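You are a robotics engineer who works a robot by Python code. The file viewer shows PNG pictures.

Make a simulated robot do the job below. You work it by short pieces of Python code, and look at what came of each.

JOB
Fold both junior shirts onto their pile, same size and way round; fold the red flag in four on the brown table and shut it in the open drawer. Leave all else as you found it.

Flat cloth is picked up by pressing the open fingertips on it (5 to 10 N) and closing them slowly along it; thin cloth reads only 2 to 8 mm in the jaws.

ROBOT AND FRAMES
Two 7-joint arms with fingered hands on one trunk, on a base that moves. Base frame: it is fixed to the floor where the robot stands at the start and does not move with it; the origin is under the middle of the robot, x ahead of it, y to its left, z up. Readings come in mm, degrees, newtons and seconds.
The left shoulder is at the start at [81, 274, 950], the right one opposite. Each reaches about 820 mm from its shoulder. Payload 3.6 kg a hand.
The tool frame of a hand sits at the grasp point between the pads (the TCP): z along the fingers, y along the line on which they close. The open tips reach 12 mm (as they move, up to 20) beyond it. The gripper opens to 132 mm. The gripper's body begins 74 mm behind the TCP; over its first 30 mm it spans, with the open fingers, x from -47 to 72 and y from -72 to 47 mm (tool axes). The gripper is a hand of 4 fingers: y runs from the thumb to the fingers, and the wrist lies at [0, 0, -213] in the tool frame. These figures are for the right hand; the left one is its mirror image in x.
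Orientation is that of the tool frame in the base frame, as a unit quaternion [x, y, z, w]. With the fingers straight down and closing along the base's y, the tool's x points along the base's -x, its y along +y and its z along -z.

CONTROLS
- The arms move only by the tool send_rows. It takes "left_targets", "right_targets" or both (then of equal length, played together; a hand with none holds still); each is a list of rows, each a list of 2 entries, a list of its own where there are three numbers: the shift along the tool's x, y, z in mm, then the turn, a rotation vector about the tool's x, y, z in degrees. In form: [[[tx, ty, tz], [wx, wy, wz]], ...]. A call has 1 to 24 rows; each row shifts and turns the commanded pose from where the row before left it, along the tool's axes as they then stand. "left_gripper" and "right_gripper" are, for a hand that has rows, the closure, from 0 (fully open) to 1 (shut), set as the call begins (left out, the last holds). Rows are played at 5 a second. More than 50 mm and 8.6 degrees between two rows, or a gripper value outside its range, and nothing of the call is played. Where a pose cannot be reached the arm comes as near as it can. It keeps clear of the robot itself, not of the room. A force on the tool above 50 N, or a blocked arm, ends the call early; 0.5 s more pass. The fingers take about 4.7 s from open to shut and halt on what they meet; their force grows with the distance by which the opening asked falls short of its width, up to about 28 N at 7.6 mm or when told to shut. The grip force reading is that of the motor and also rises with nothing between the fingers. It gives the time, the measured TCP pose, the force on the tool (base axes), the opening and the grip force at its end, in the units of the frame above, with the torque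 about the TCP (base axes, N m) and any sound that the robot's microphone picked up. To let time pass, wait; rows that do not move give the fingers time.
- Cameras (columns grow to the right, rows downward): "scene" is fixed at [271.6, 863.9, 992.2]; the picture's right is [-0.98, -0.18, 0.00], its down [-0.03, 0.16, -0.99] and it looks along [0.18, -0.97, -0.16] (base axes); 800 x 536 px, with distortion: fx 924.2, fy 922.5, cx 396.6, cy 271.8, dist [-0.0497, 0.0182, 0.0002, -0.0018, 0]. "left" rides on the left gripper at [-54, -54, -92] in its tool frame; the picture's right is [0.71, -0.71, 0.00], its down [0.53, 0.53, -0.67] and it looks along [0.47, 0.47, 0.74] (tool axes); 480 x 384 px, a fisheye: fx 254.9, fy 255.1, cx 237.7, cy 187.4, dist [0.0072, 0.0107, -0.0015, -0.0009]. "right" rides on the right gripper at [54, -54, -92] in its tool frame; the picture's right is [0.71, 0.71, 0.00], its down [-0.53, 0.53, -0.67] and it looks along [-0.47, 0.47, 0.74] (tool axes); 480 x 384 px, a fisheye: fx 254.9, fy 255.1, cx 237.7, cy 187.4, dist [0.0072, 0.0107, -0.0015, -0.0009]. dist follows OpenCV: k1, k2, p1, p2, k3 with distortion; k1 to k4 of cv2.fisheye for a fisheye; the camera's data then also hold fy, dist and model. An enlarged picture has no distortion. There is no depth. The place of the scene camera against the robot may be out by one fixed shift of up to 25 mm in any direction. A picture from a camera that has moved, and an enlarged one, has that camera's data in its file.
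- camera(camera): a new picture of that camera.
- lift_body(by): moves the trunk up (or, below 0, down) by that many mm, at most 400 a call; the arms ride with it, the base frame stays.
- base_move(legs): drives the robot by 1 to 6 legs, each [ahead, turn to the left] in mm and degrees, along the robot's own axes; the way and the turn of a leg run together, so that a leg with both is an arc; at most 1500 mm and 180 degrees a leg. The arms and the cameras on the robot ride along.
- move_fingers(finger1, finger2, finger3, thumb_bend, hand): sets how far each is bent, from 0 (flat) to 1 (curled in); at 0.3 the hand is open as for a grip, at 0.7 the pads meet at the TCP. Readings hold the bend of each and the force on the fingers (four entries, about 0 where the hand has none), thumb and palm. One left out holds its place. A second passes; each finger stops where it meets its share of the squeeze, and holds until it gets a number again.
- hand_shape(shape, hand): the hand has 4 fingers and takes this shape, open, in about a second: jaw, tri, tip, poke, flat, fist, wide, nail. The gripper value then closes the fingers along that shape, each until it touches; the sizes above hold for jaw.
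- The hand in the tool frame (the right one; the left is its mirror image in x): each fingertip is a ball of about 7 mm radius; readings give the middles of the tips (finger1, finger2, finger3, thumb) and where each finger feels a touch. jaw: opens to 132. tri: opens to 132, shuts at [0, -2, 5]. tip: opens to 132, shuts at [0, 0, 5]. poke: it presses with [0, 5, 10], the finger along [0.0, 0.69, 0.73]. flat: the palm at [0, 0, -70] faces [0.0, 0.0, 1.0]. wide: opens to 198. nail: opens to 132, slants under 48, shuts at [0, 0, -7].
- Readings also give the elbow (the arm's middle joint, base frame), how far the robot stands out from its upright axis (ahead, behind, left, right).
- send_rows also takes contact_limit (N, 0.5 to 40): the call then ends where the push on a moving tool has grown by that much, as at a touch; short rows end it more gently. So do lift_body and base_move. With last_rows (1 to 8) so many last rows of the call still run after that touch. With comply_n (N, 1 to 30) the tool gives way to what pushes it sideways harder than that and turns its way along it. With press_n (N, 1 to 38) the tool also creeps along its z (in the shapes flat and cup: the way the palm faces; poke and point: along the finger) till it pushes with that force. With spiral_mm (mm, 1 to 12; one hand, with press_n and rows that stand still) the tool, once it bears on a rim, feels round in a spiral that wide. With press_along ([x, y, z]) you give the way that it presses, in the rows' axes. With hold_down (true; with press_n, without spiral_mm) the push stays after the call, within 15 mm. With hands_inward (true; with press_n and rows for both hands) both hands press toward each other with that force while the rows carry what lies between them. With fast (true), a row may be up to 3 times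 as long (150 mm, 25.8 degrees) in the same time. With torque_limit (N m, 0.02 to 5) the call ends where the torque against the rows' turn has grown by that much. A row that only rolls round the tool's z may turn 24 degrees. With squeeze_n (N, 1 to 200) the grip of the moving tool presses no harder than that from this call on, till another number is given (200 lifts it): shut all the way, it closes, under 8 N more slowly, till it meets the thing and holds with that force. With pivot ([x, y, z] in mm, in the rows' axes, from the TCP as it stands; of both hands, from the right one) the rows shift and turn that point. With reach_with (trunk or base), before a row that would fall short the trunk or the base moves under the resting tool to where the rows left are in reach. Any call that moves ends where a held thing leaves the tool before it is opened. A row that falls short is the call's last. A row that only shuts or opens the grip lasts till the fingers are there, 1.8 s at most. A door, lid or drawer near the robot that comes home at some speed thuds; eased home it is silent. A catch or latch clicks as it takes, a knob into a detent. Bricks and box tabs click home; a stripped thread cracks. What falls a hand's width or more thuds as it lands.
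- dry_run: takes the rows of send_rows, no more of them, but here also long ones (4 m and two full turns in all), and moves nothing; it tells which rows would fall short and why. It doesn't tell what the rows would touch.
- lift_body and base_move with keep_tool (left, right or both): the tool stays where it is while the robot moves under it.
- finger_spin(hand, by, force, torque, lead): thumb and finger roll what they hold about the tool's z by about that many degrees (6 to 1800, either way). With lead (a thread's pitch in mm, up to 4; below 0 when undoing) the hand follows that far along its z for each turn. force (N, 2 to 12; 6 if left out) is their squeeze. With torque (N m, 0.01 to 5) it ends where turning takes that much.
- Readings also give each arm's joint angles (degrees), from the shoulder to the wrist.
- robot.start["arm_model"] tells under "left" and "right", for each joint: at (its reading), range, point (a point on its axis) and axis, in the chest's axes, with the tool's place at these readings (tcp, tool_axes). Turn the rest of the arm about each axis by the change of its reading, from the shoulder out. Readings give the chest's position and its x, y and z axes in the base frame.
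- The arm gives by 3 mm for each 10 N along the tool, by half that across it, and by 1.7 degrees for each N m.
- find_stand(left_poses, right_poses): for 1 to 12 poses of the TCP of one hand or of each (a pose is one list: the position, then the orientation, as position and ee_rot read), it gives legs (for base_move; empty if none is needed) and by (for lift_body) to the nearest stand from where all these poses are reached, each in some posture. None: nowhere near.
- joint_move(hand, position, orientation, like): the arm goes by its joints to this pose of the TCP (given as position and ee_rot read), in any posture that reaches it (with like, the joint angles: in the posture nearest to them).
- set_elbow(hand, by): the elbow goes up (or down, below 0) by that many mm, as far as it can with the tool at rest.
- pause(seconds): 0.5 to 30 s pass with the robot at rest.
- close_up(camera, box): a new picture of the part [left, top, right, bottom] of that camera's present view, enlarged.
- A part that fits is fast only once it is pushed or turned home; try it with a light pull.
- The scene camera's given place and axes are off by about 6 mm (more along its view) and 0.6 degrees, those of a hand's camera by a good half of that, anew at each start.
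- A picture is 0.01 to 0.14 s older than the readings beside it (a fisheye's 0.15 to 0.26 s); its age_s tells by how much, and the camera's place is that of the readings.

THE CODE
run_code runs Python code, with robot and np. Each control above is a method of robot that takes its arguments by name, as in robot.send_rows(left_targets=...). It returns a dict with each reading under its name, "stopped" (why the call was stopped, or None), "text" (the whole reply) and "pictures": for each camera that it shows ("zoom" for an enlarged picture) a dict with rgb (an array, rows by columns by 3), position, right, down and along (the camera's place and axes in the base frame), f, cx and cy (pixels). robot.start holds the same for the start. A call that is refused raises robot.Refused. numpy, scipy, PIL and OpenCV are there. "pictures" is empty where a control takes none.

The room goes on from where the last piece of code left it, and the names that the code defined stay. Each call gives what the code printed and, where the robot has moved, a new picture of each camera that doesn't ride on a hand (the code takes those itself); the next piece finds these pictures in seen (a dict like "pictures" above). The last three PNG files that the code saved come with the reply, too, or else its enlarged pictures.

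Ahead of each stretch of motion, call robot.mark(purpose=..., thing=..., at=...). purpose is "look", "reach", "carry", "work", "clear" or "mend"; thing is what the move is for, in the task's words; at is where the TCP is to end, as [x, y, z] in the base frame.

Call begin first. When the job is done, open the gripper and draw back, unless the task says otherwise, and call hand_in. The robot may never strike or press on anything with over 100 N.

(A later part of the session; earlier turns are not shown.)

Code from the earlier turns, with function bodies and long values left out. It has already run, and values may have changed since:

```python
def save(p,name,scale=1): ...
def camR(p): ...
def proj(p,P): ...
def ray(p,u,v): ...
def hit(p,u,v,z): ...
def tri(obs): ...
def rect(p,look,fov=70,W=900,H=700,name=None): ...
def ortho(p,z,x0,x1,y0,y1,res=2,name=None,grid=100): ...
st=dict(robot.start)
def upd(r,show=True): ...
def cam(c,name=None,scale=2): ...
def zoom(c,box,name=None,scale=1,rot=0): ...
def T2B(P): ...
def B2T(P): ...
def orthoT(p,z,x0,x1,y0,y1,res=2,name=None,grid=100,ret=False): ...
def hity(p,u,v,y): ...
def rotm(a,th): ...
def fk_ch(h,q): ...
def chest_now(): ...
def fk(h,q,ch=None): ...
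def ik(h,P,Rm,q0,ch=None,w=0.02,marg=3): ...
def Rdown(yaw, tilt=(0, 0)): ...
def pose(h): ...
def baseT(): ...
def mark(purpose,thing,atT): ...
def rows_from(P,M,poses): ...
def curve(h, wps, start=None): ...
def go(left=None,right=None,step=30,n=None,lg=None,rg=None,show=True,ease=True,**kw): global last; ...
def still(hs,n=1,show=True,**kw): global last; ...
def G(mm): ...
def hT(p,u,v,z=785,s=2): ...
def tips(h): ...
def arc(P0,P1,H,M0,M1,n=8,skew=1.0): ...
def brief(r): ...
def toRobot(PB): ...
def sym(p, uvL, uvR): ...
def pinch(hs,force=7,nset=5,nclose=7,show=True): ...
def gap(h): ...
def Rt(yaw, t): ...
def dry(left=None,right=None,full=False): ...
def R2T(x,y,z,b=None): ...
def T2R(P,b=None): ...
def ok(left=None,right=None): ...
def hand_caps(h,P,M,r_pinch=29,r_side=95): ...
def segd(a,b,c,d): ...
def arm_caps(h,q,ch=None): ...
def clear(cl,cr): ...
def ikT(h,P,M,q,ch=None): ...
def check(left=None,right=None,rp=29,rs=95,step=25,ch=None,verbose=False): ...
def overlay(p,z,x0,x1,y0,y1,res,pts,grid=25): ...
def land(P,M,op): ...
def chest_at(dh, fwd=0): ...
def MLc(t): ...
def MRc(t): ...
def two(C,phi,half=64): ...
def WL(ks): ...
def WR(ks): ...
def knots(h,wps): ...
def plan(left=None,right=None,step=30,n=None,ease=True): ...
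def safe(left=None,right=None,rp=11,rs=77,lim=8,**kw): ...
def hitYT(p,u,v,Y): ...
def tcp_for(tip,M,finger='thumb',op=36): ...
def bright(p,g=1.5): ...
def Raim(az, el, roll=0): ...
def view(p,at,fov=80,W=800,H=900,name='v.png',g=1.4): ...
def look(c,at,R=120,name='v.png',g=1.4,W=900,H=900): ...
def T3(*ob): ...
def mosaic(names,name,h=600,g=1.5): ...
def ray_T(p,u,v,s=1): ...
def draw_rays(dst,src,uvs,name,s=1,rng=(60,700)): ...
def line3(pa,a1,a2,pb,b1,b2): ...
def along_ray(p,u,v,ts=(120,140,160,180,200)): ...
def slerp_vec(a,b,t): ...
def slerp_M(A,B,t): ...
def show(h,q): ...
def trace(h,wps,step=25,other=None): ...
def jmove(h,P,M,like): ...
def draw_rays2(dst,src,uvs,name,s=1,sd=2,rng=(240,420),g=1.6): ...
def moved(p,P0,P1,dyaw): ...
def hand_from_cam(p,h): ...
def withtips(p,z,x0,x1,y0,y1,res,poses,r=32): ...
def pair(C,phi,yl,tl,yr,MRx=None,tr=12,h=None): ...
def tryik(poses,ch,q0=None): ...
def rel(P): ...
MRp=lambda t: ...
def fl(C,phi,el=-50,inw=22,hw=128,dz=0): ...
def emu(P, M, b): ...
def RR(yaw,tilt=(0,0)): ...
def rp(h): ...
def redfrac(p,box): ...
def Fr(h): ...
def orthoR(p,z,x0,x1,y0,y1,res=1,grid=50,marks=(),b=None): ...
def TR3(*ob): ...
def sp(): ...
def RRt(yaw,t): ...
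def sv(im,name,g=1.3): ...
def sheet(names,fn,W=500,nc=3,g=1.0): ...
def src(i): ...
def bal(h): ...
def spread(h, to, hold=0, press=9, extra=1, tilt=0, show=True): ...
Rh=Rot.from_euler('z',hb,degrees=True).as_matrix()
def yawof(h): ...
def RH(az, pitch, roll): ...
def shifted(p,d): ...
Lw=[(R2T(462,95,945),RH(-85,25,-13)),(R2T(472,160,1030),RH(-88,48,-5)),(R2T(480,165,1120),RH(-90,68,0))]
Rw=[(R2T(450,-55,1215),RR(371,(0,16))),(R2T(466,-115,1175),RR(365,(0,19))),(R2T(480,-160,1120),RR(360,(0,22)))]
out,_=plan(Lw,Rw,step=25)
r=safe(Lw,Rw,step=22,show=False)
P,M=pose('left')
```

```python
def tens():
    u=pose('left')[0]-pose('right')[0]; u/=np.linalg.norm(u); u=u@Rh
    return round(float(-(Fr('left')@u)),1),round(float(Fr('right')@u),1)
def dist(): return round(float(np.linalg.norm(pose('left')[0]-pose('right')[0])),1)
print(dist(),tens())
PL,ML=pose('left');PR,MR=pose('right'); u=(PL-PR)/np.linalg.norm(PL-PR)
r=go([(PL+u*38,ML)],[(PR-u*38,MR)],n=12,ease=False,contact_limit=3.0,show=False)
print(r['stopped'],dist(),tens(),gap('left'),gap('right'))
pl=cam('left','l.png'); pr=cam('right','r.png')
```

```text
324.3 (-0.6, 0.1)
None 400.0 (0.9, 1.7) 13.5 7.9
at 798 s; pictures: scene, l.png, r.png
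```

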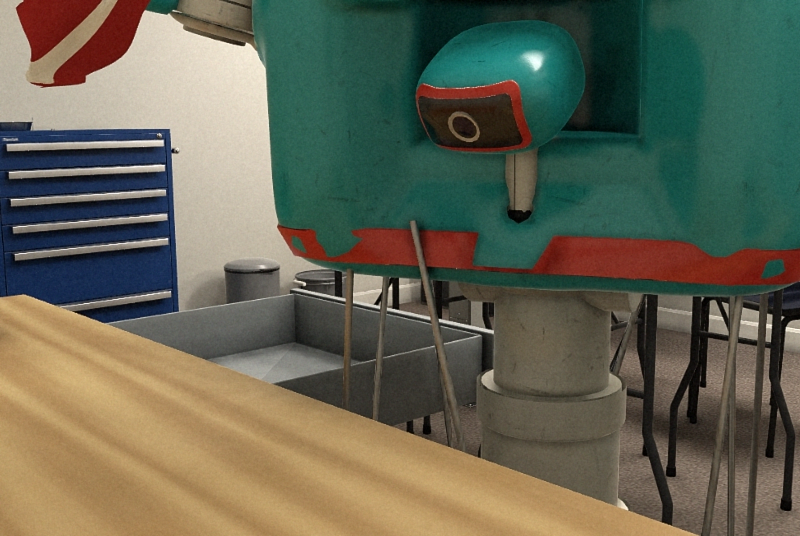

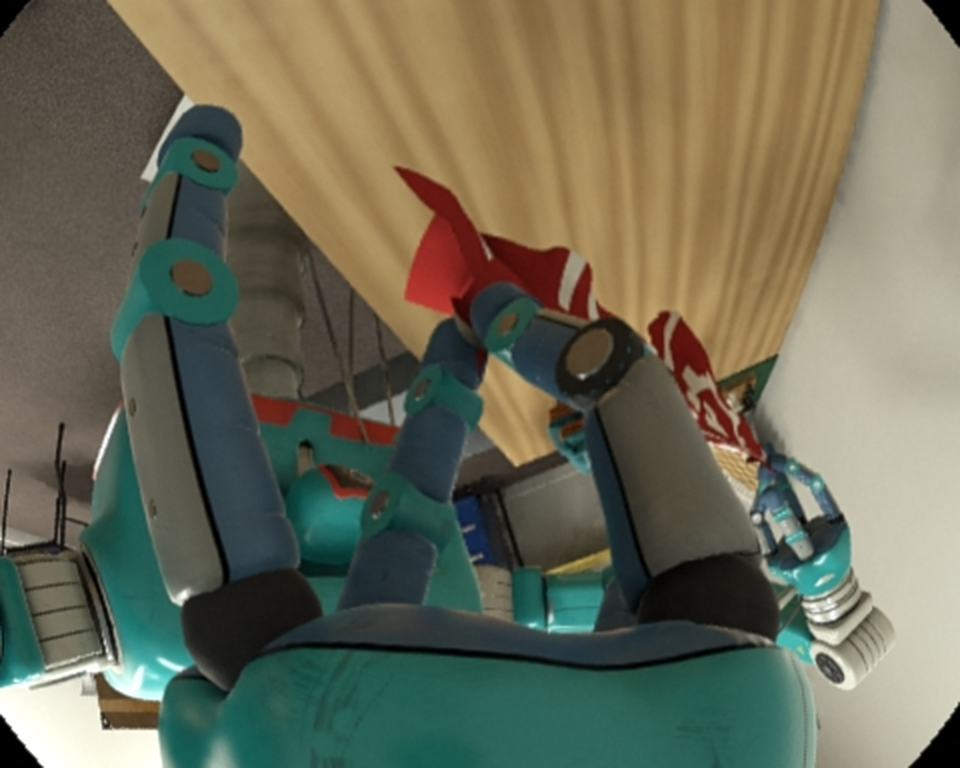

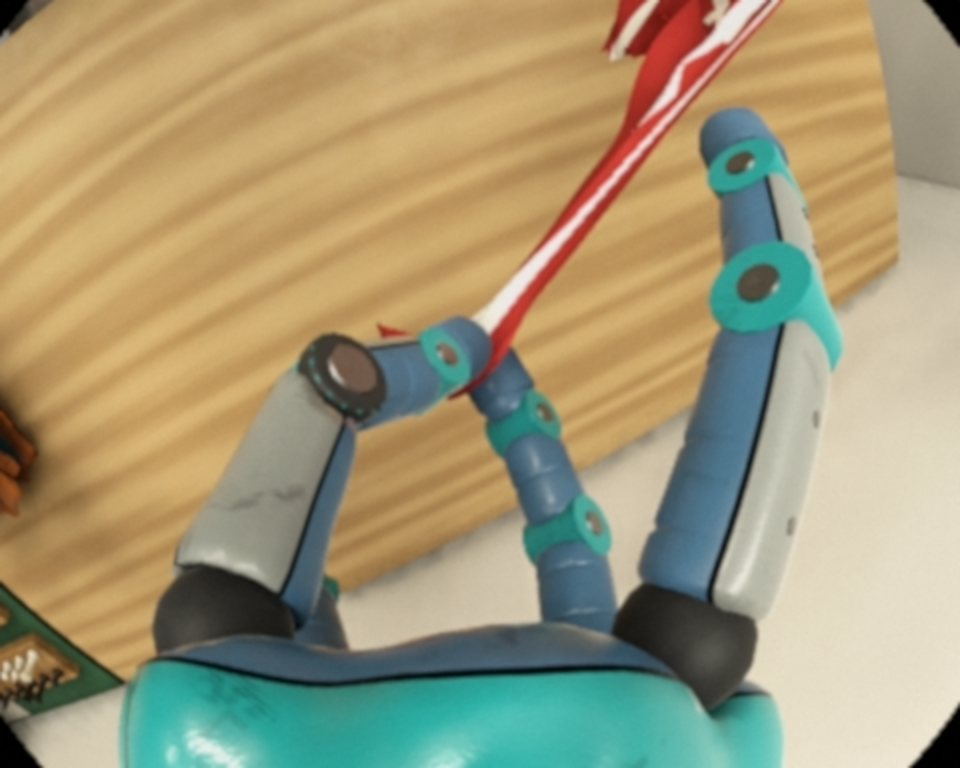

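```python
def RL(tx,ty,yaw=180): return RR(yaw,(tx,ty))
mark('carry','red flag',R2T(540,150,815))
Lw=[(R2T(445,168,1050),RR(180,(-8,-20))),(R2T(432,155,965),RR(180,(-18,-17))),(R2T(468,152,895),RR(180,(-22,-14)))]
Rw=[(R2T(445,-215,1050),RR(360,(-8,20))),(R2T(432,-226,965),RR(360,(-18,17))),(R2T(468,-229,895),RR(360,(-22,14)))]
r=safe(Lw,Rw,step=24,show=False); print(r['stopped'],rp('left'),rp('right'),gap('left'),gap('right'),dist(),tens())
pl=cam('left','l.png'); pr=cam('right','r.png')
```

```text
n 9 hands (211.3, 'sideA', 'sideA', 8) arms (345.3, 'fore', 'cam', 8) ik err 0.0 q end {'left': [81, 44, -70, 78, -66, 93, 49], 'right': [78, 54, -69, 80, -66, 95, -138]}
[6 rows] every row is in reach
None [467.3 152.3 894.9] [ 468.8 -229.9  895.5] 12.5 6.9 382.2 (1.2, -0.1)
at 801 s; pictures: scene, l.png, r.png
```

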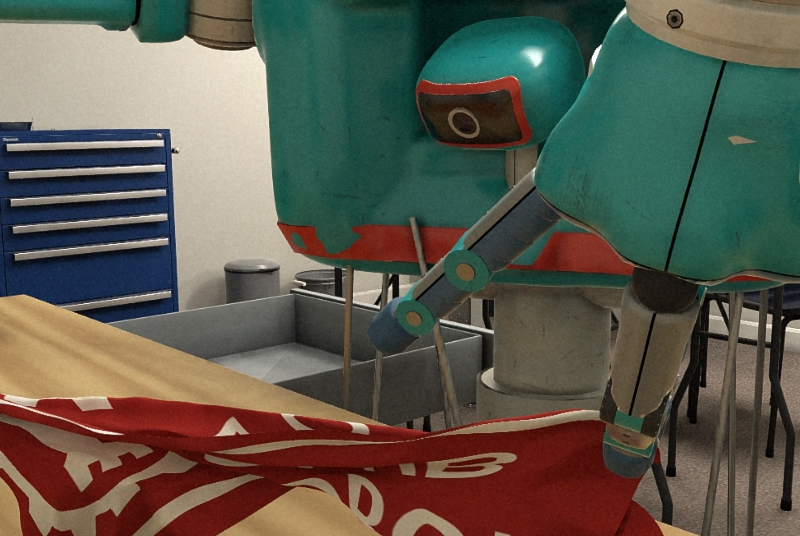

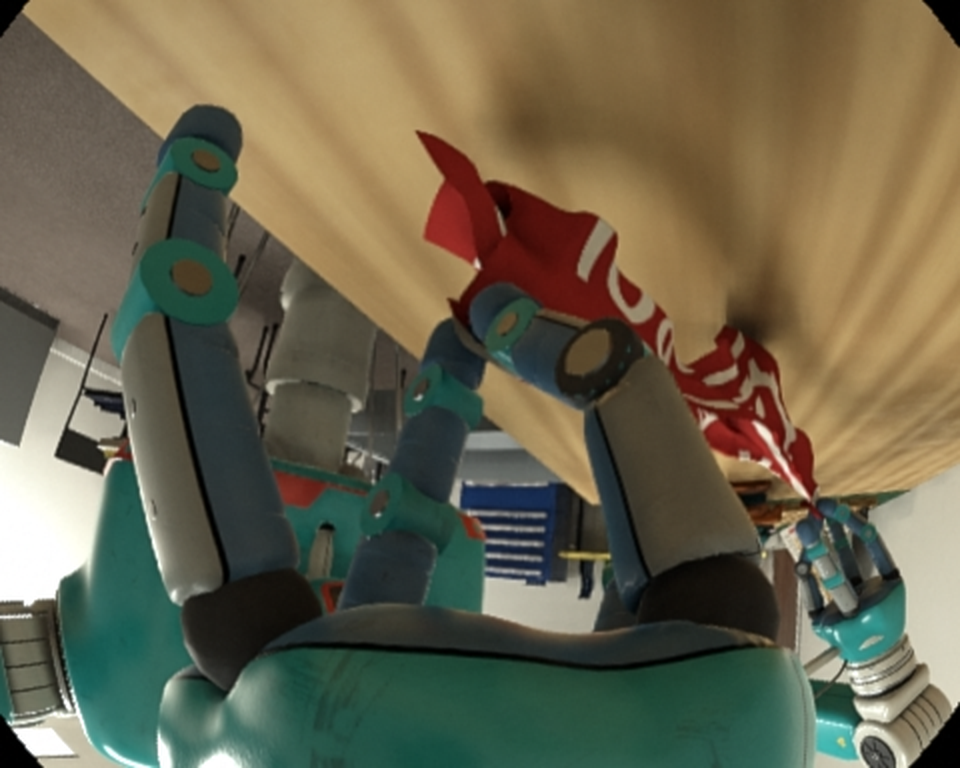

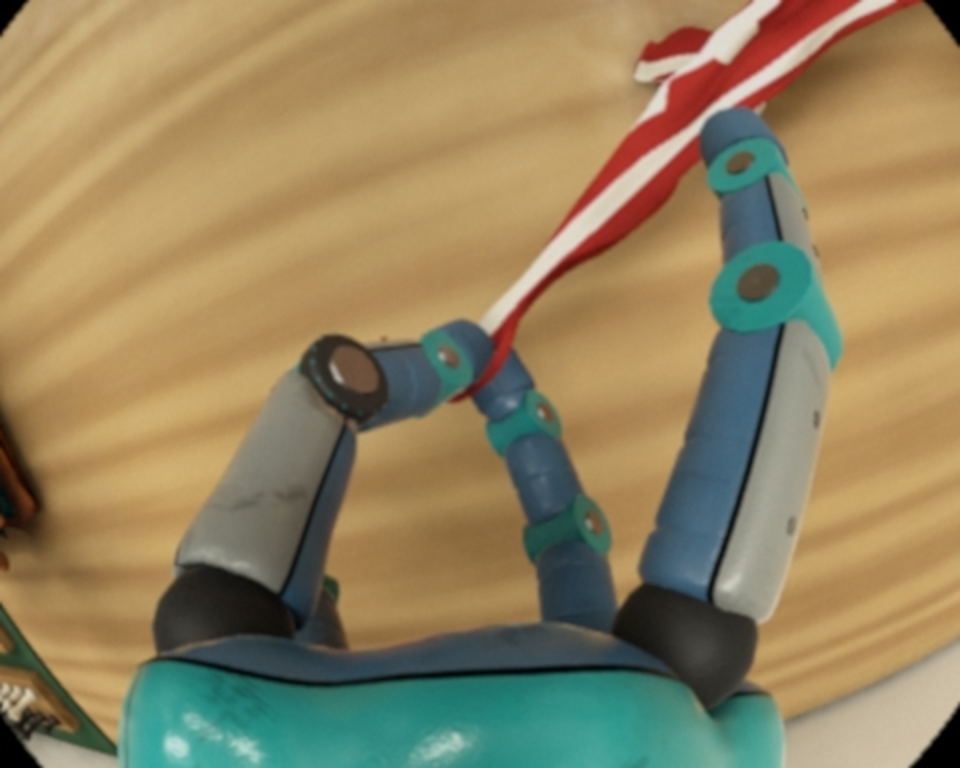

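```python
P,M=pose('left')
za=look('left',P+M[:,2]*40,75,'v.png',1.5)
zb=look('right',R2T(440,-40,840),170,'v2.png',1.3)
z3=zoom('scene',[0,330,720,536],'z.png',2)
```

```text
at 802 s; pictures: v.png, v2.png, z.png
```

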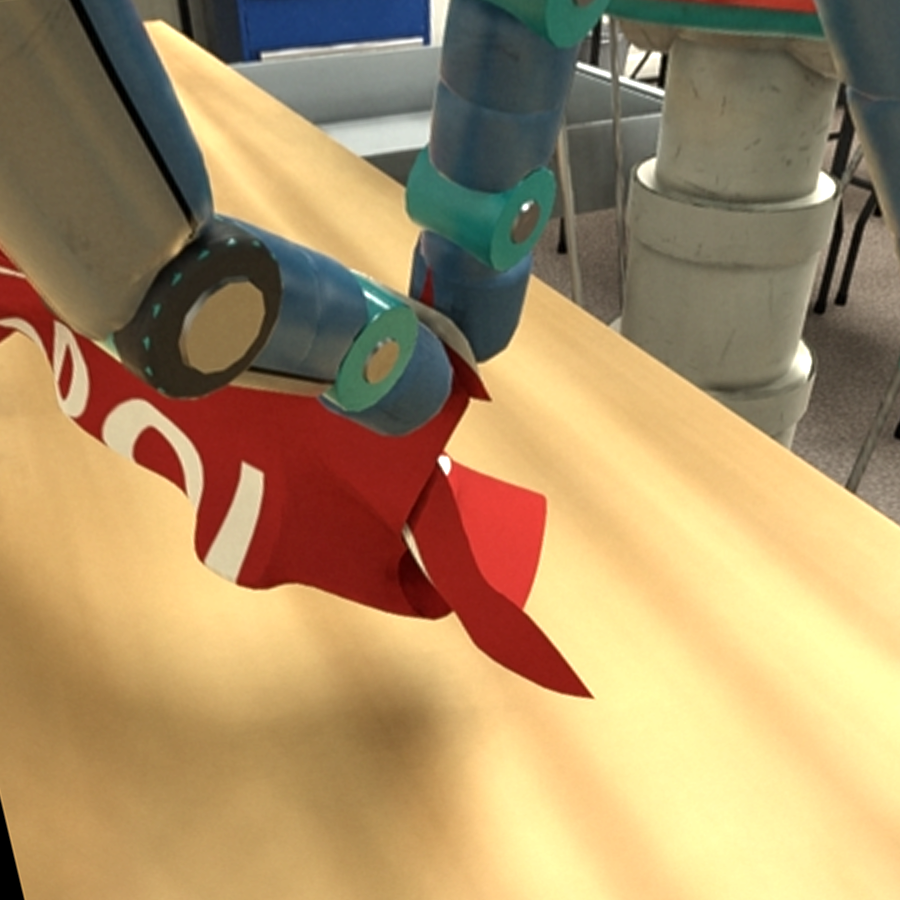

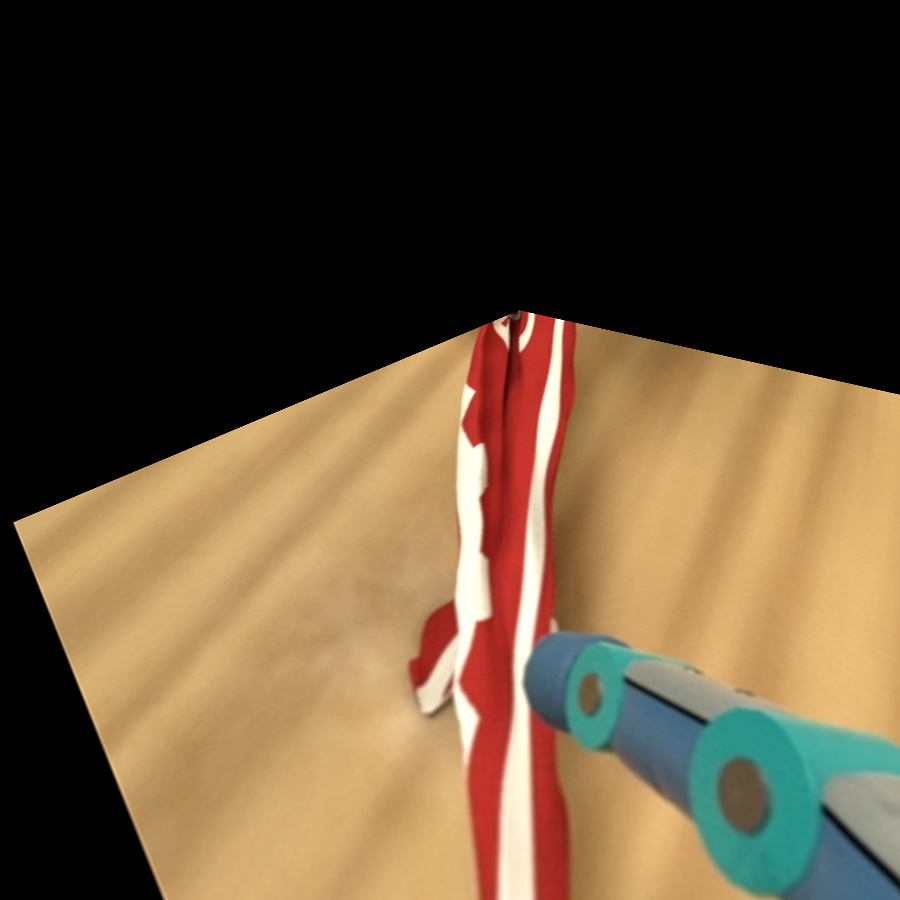

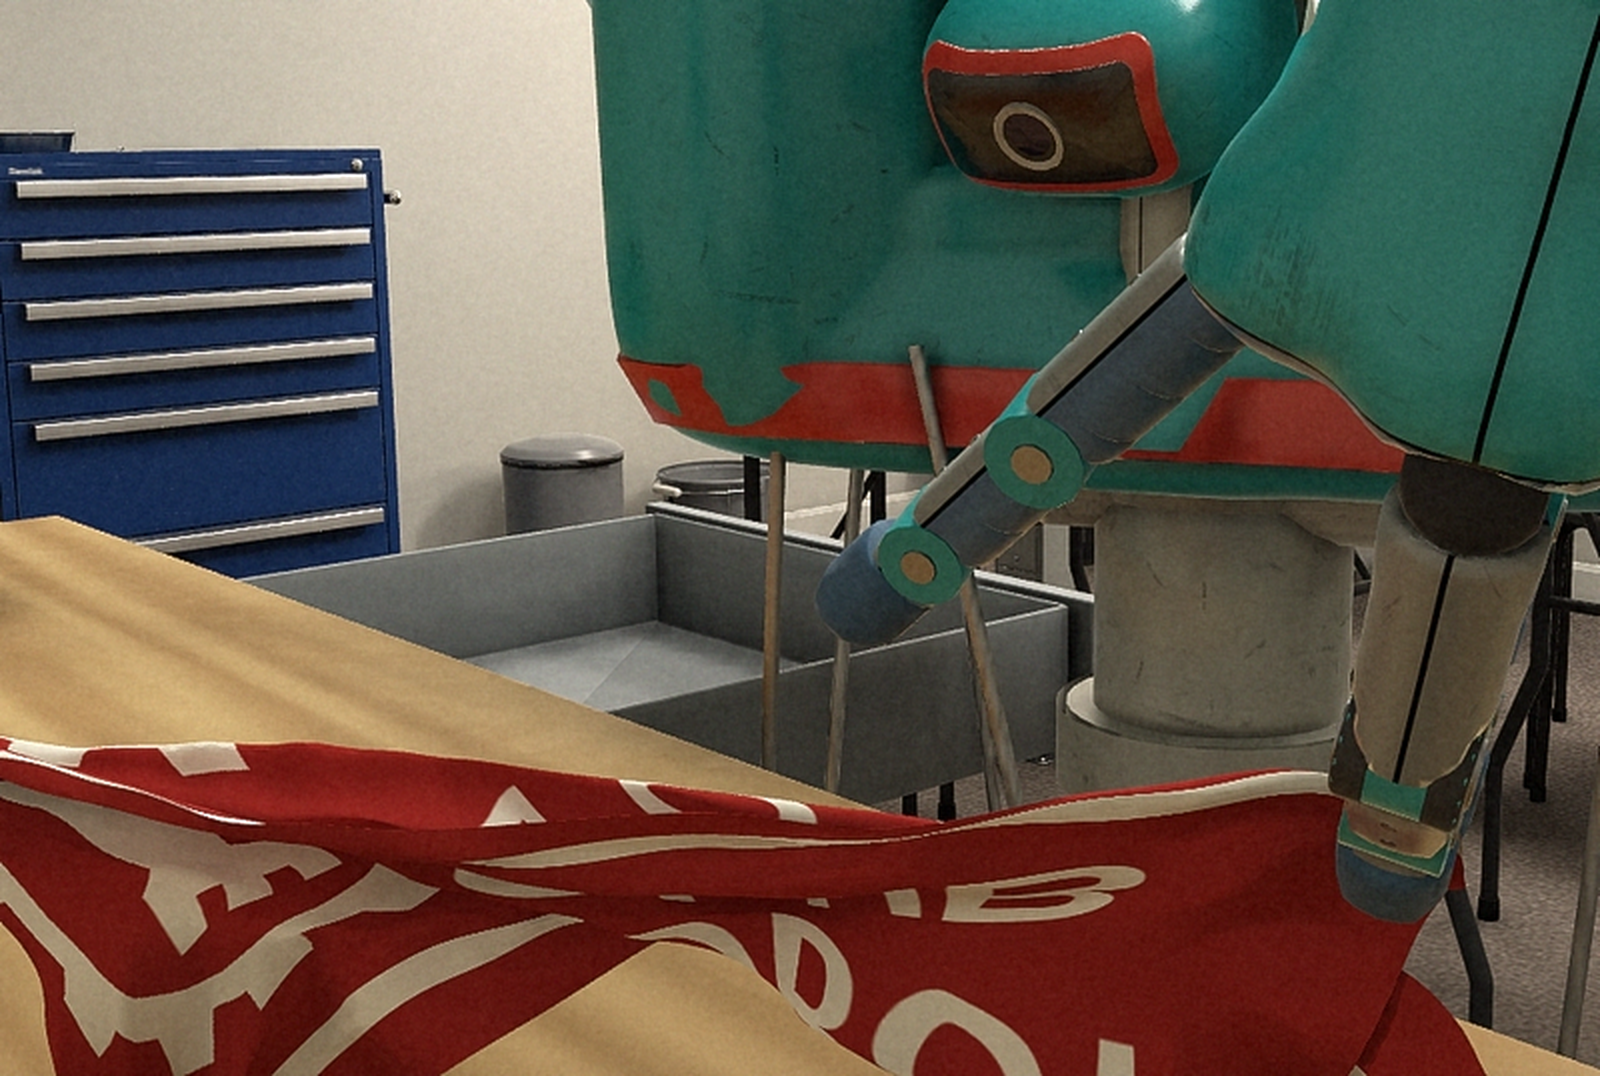

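```python
Lw=[(R2T(510,149,850),RR(180,(-22,-12))),(R2T(545,146,822),RR(180,(-20,-9)))]
Rw=[(R2T(510,-226,850),RR(360,(-22,12))),(R2T(545,-222,822),RR(360,(-20,9)))]
r=safe(Lw,Rw,step=16,show=False); print(r['stopped'],rp('left'),rp('right'),gap('left'),gap('right'),dist(),tens())
pl=cam('left','l.png'); pr=cam('right','r.png')
sv(np.vstack([orthoR(pl,795,380,620,-280,280,0.6),orthoR(pr,795,380,620,-280,280,0.6)]),'o.png')
```

```text
n 4 hands (196.1, 'sideA', 'sideA', 3) arms (305.7, 'fore', 'cam', 3) ik err 0.0 q end {'left': [83, 24, -77, 39, -73, 94, 30], 'right': [80, 34, -76, 45, -74, 95, -155]}
[3 rows] every row is in reach
None [545.7 146.  822.8] [ 545.7 -221.6  822. ] 12.5 6.9 367.6 (1.0, -0.4)
at 804 s; pictures: scene, l.png, r.png, o.png
```

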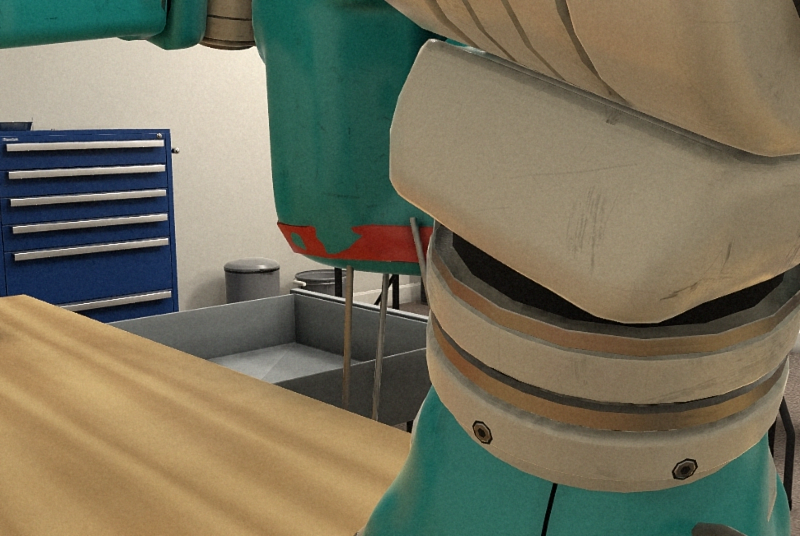

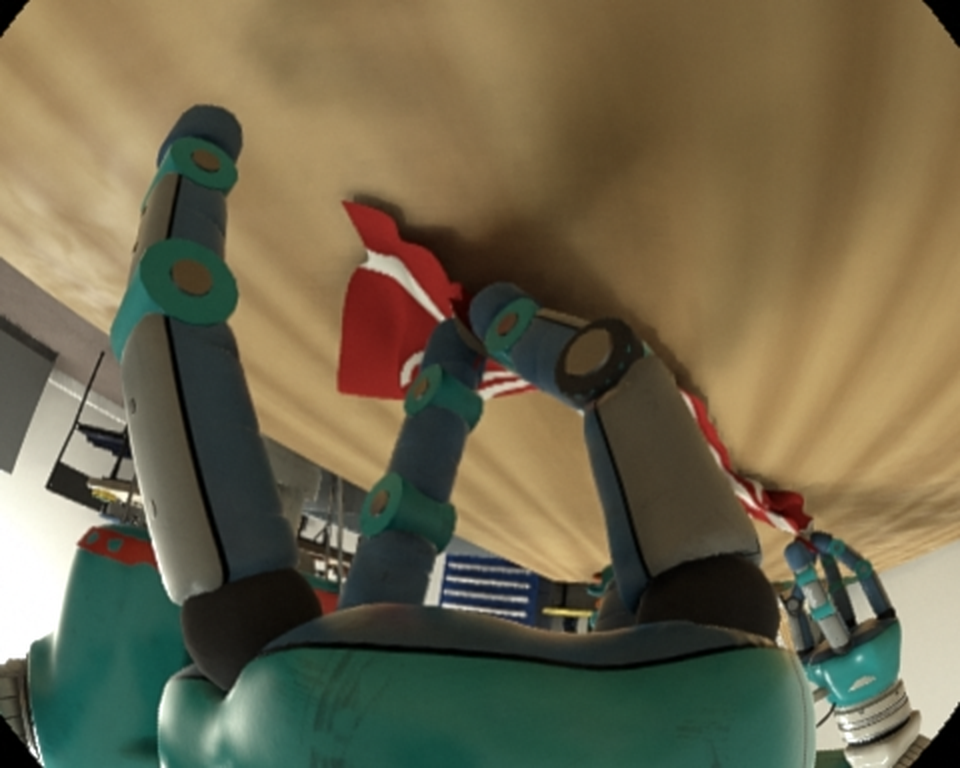

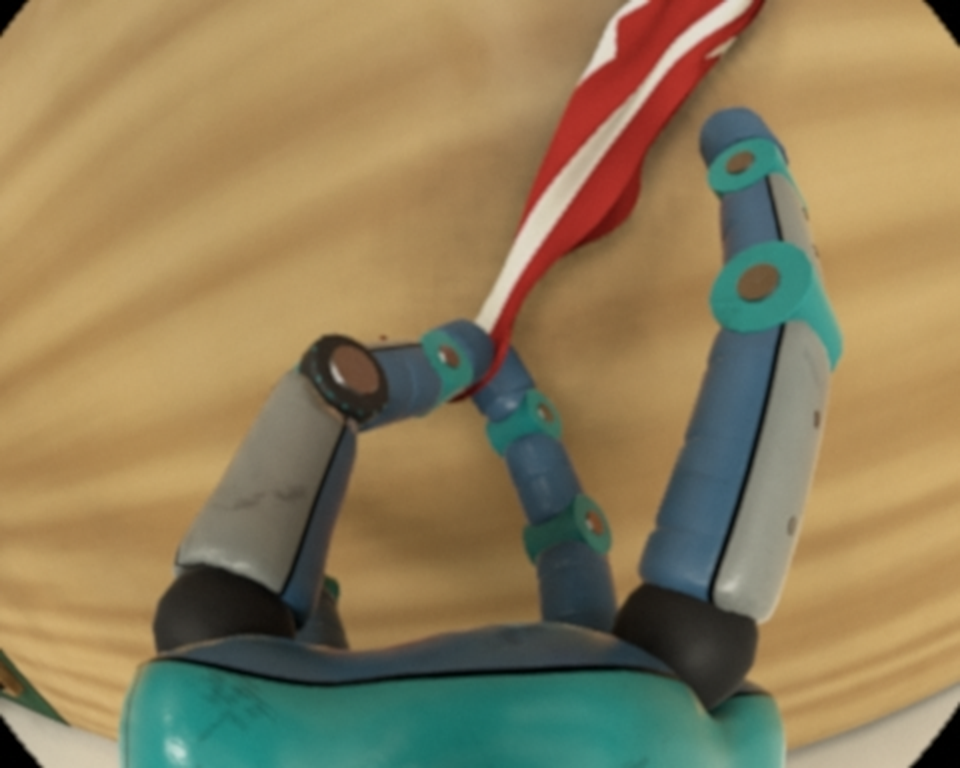

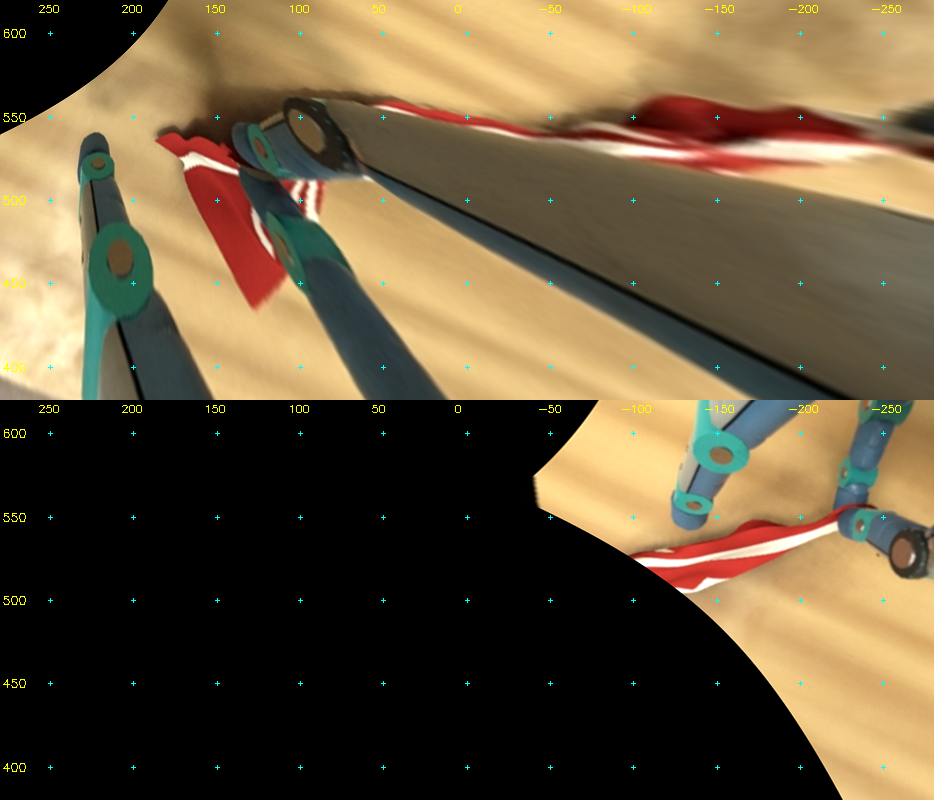

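```python
mark('reach','red flag',R2T(480,-90,800))
go(right=[(R2T(546,-224,814),RR(360,(-16,6)))],n=2,ease=False,show=False)
go(right=[(R2T(546,-228,822),RR(360,(-14,6)))],n=4,rg=G(30),ease=False,show=False)
Rw=[(R2T(535,-235,870),RR(352,(-8,4))),(R2T(470,-150,950),RR(305,(0,0))),(R2T(440,-110,960),RR(275))]
r=safe(right=Rw,rp=25,rs=95,step=26,show=False); print(r['stopped'],rp('right'),gap('left'))
pl=cam('left','l.png'); pr=cam('right','r.png')
sv(orthoR(pr,795,380,640,-300,220,0.5),'o.png')
```

```text
n 15 hands (167.8, 'sideA', 'sideA', 8) arms (187.3, 'fore', 'cam', 14) ik err 0.0 q end {'left': [83, 25, -76, 41, -73, 93, 31], 'right': [98, 46, -77, 101, -78, 88, -20]}
[13 rows] every row is in reach
None [ 440.1 -109.5  958.6] 12.5
at 810 s; pictures: scene, l.png, r.png, o.png
```

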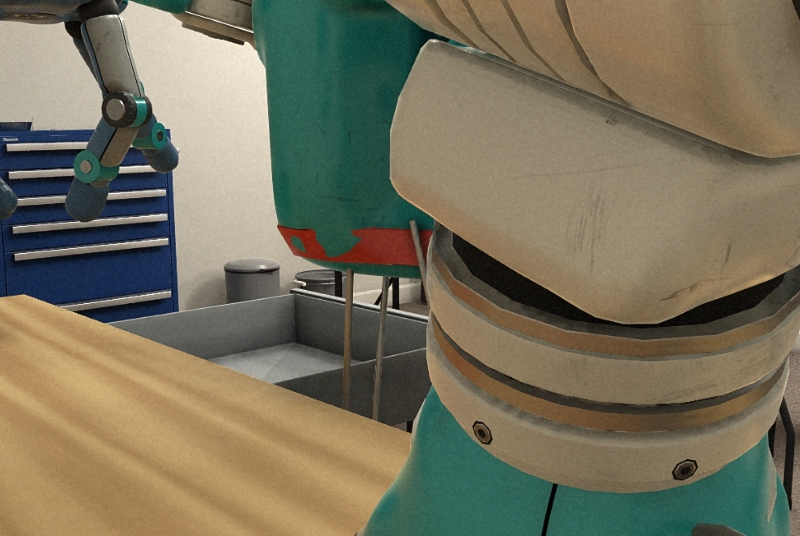

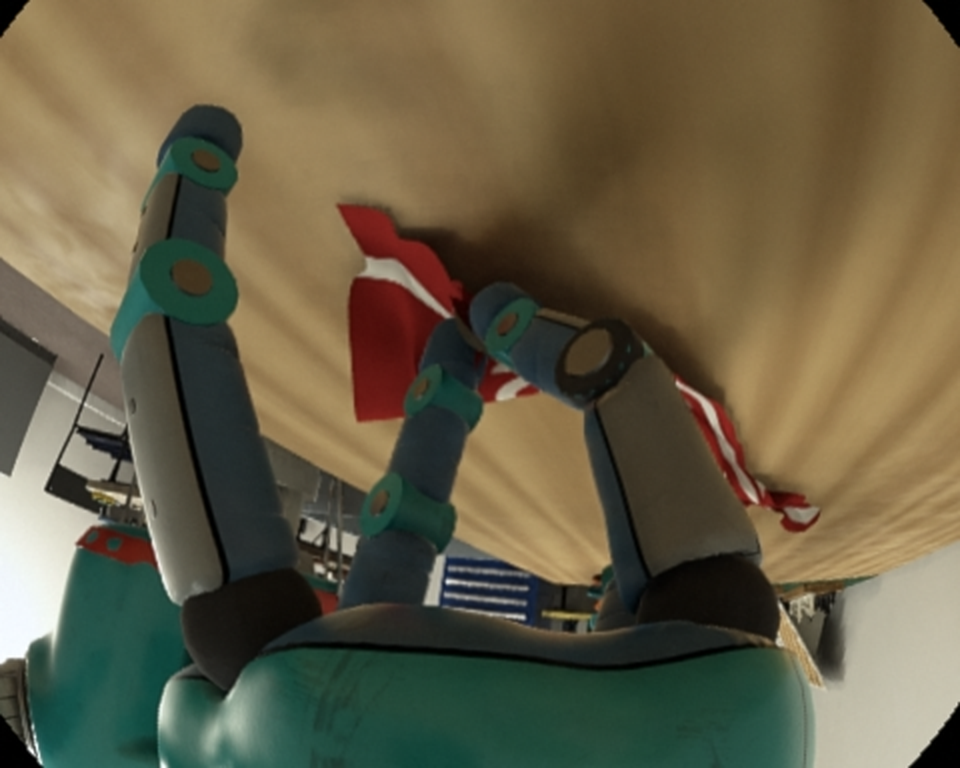

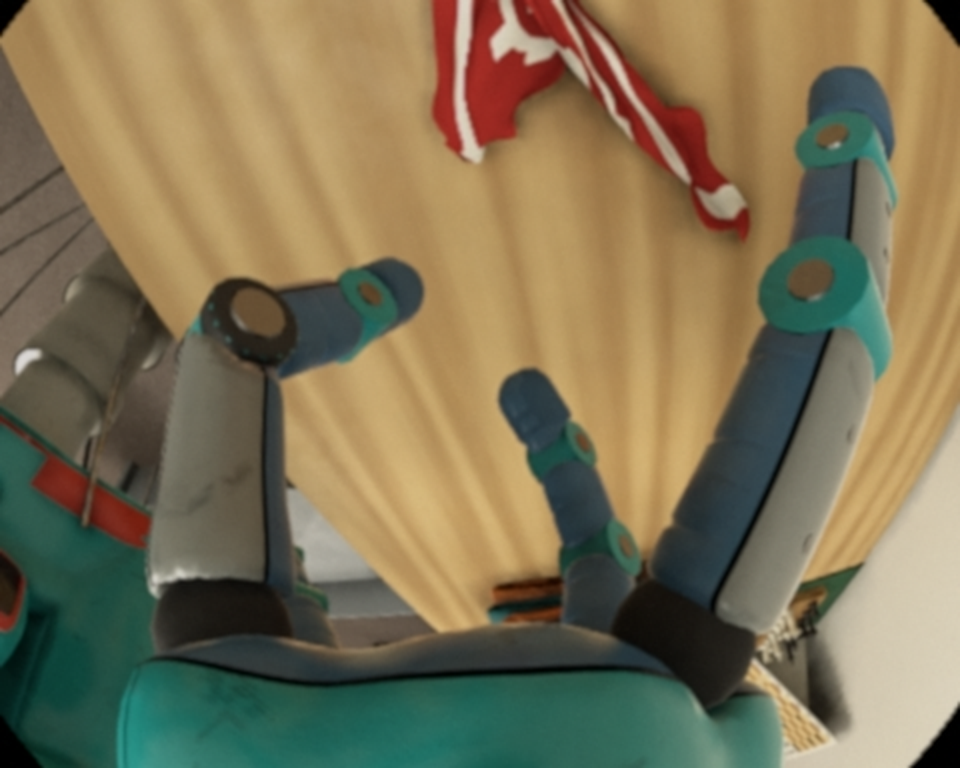

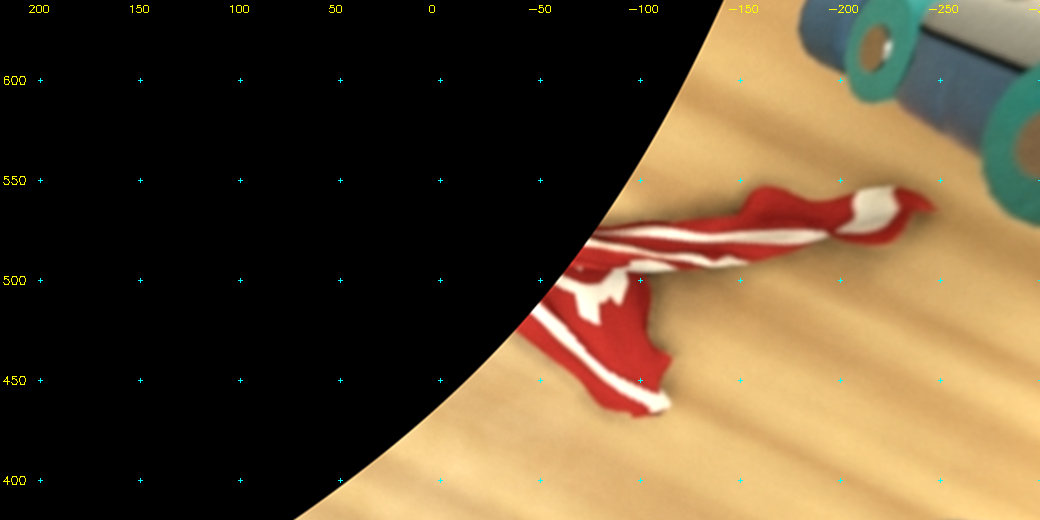

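```python
zc_=look('right',R2T(450,-95,790),50,'v2.png',1.3)
Rw=[(R2T(435,-115,900),RR(215)),(R2T(444,-103,845),RR(152)),(R2T(446,-100,822),RR(148))]
r=safe(right=Rw,rp=25,rs=95,step=26,rg=G(3),show=False); print(r['stopped'],rp('right'),st['right_joint angles'])
pr=cam('right','r.png')
sv(orthoR(pr,790,380,600,-200,200,0.4,25,marks=[(R2T(446,-100,797),RR(148),8)]),'o.png')
```

```text
n 22 hands (73.8, 'sideA', 'sideB', 21) arms (188.5, 'fore', 'cam', 0) ik err 0.0 q end {'left': [83, 26, -77, 42, -72, 93, 31], 'right': [91, 39, -91, 97, -88, 72, 108]}
[18 rows] every row is in reach
None [ 445.8 -100.2  822.2] [92.0, 39.0, -92.3, 97.7, -87.0, 70.7, 108.1]
at 816 s; pictures: scene, v2.png, r.png, o.png
```

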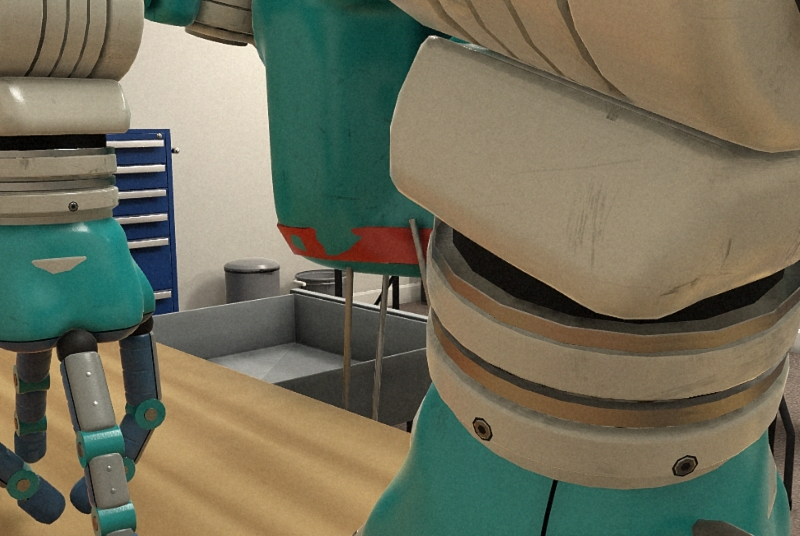

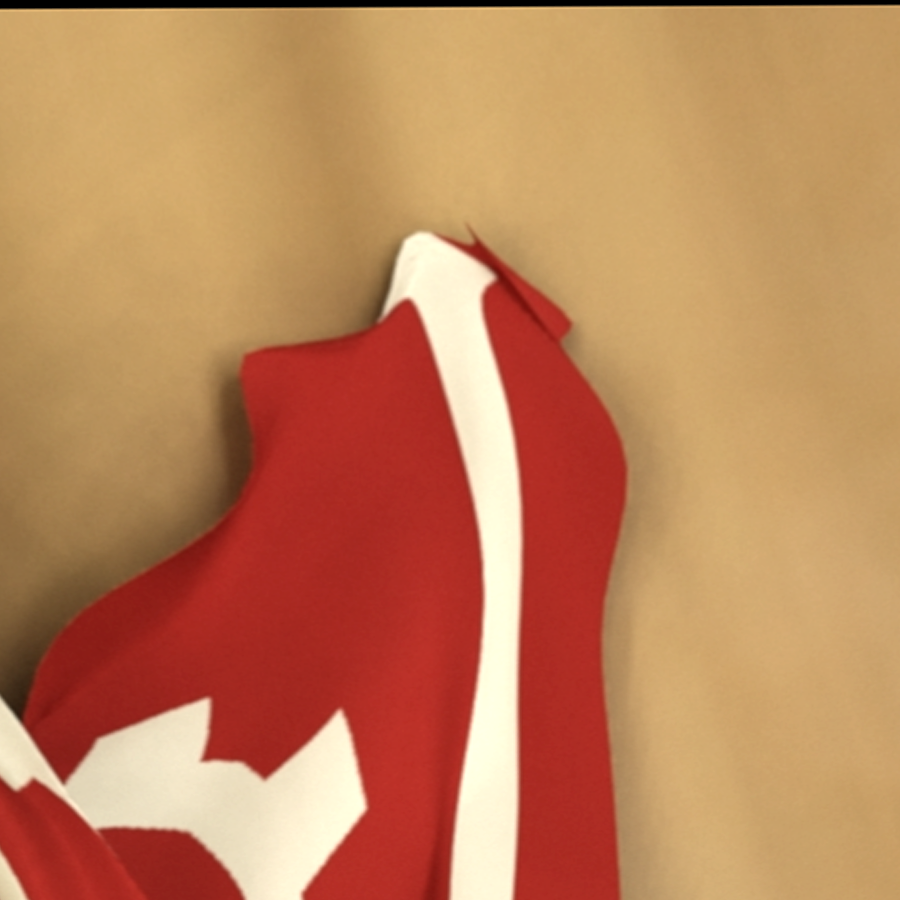

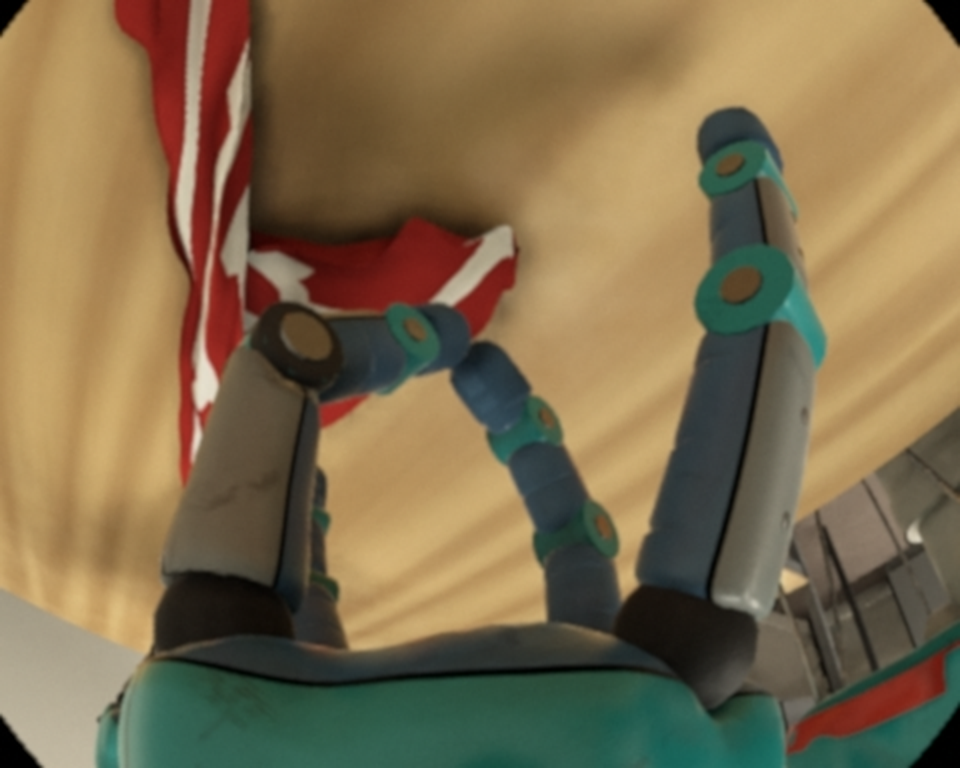

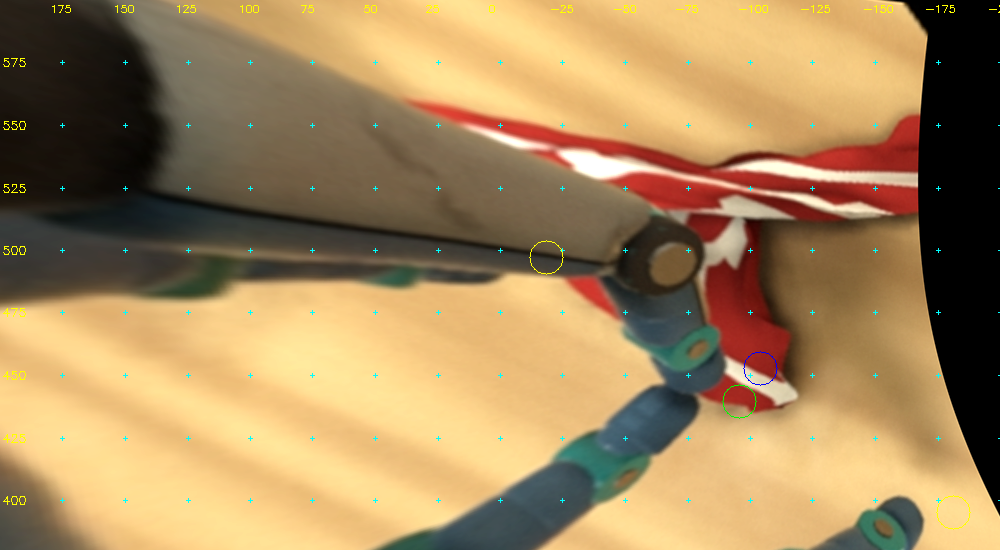

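```python
mark('work','red flag',R2T(335,-185,796))
go(right=[(R2T(449,-100,801),RR(148))],n=3,ease=False,show=False)
r=still(['right'],3,press_n=8,show=False); z=pose('right')[0][2]; print(r['stopped'],rp('right'),Fr('left'),Fr('right'))
r=go(right=[(R2T(375,-160,z),RR(148))],n=10,ease=False,press_n=8,show=False)
print(r['stopped'],rp('right'),dist(),Fr('left'),Fr('right'),gap('left'))
pl=cam('left','l.png'); pr=cam('right','r.png')
```

```text
None [449.1 -99.9 792. ] [-0.2 -1.2 -0.7] [-0.4 -1.   4.1]
None [ 377.2 -156.9  793.1] 345.8 [-2.2 -4.9 -1.1] [3.3 3.8 9. ] 13.6
at 822 s; pictures: scene, l.png, r.png
```

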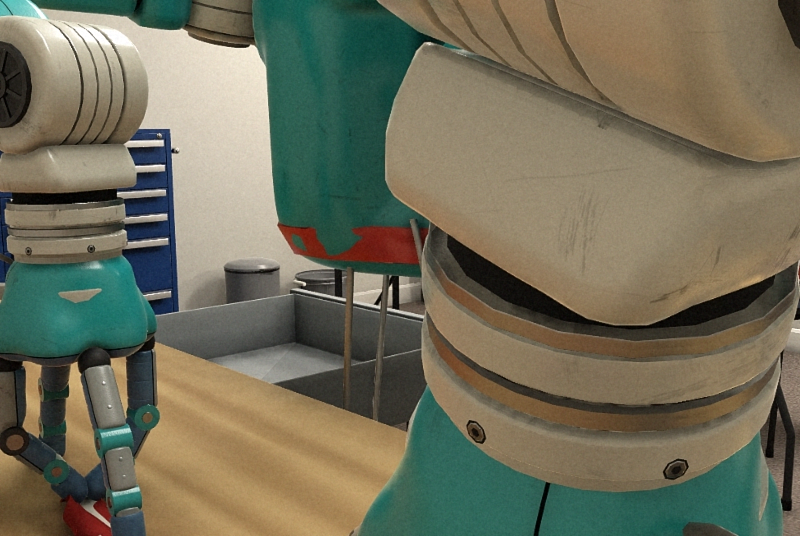

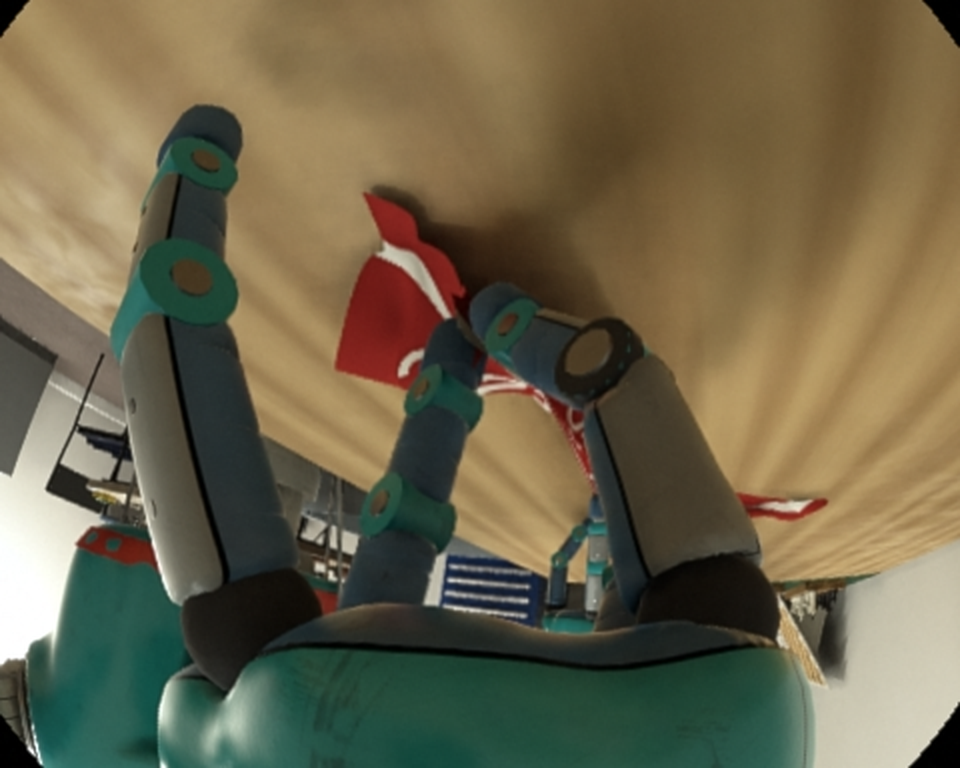

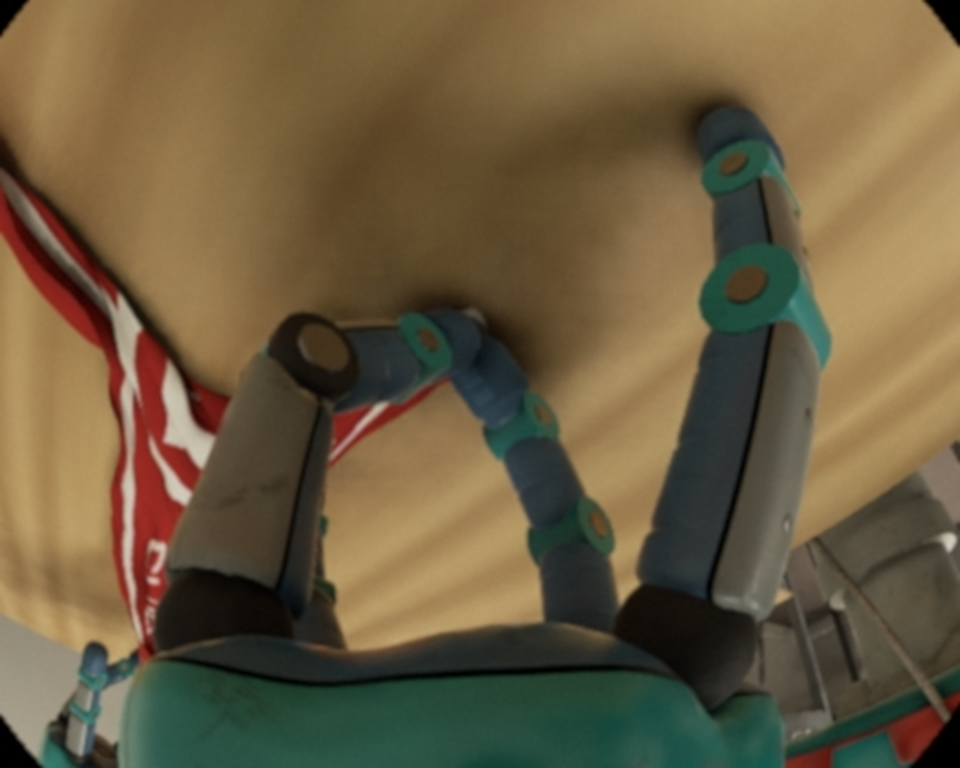

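```python
za=look('left',R2T(510,80,795),70,'v.png',1.5)
zb=look('right',R2T(500,30,800),110,'v2.png',1.3)
zc_=look('left',R2T(545,146,815),35,'v3.png',1.7)
```

```text
at 827 s; pictures: v.png, v2.png, v3.png
```

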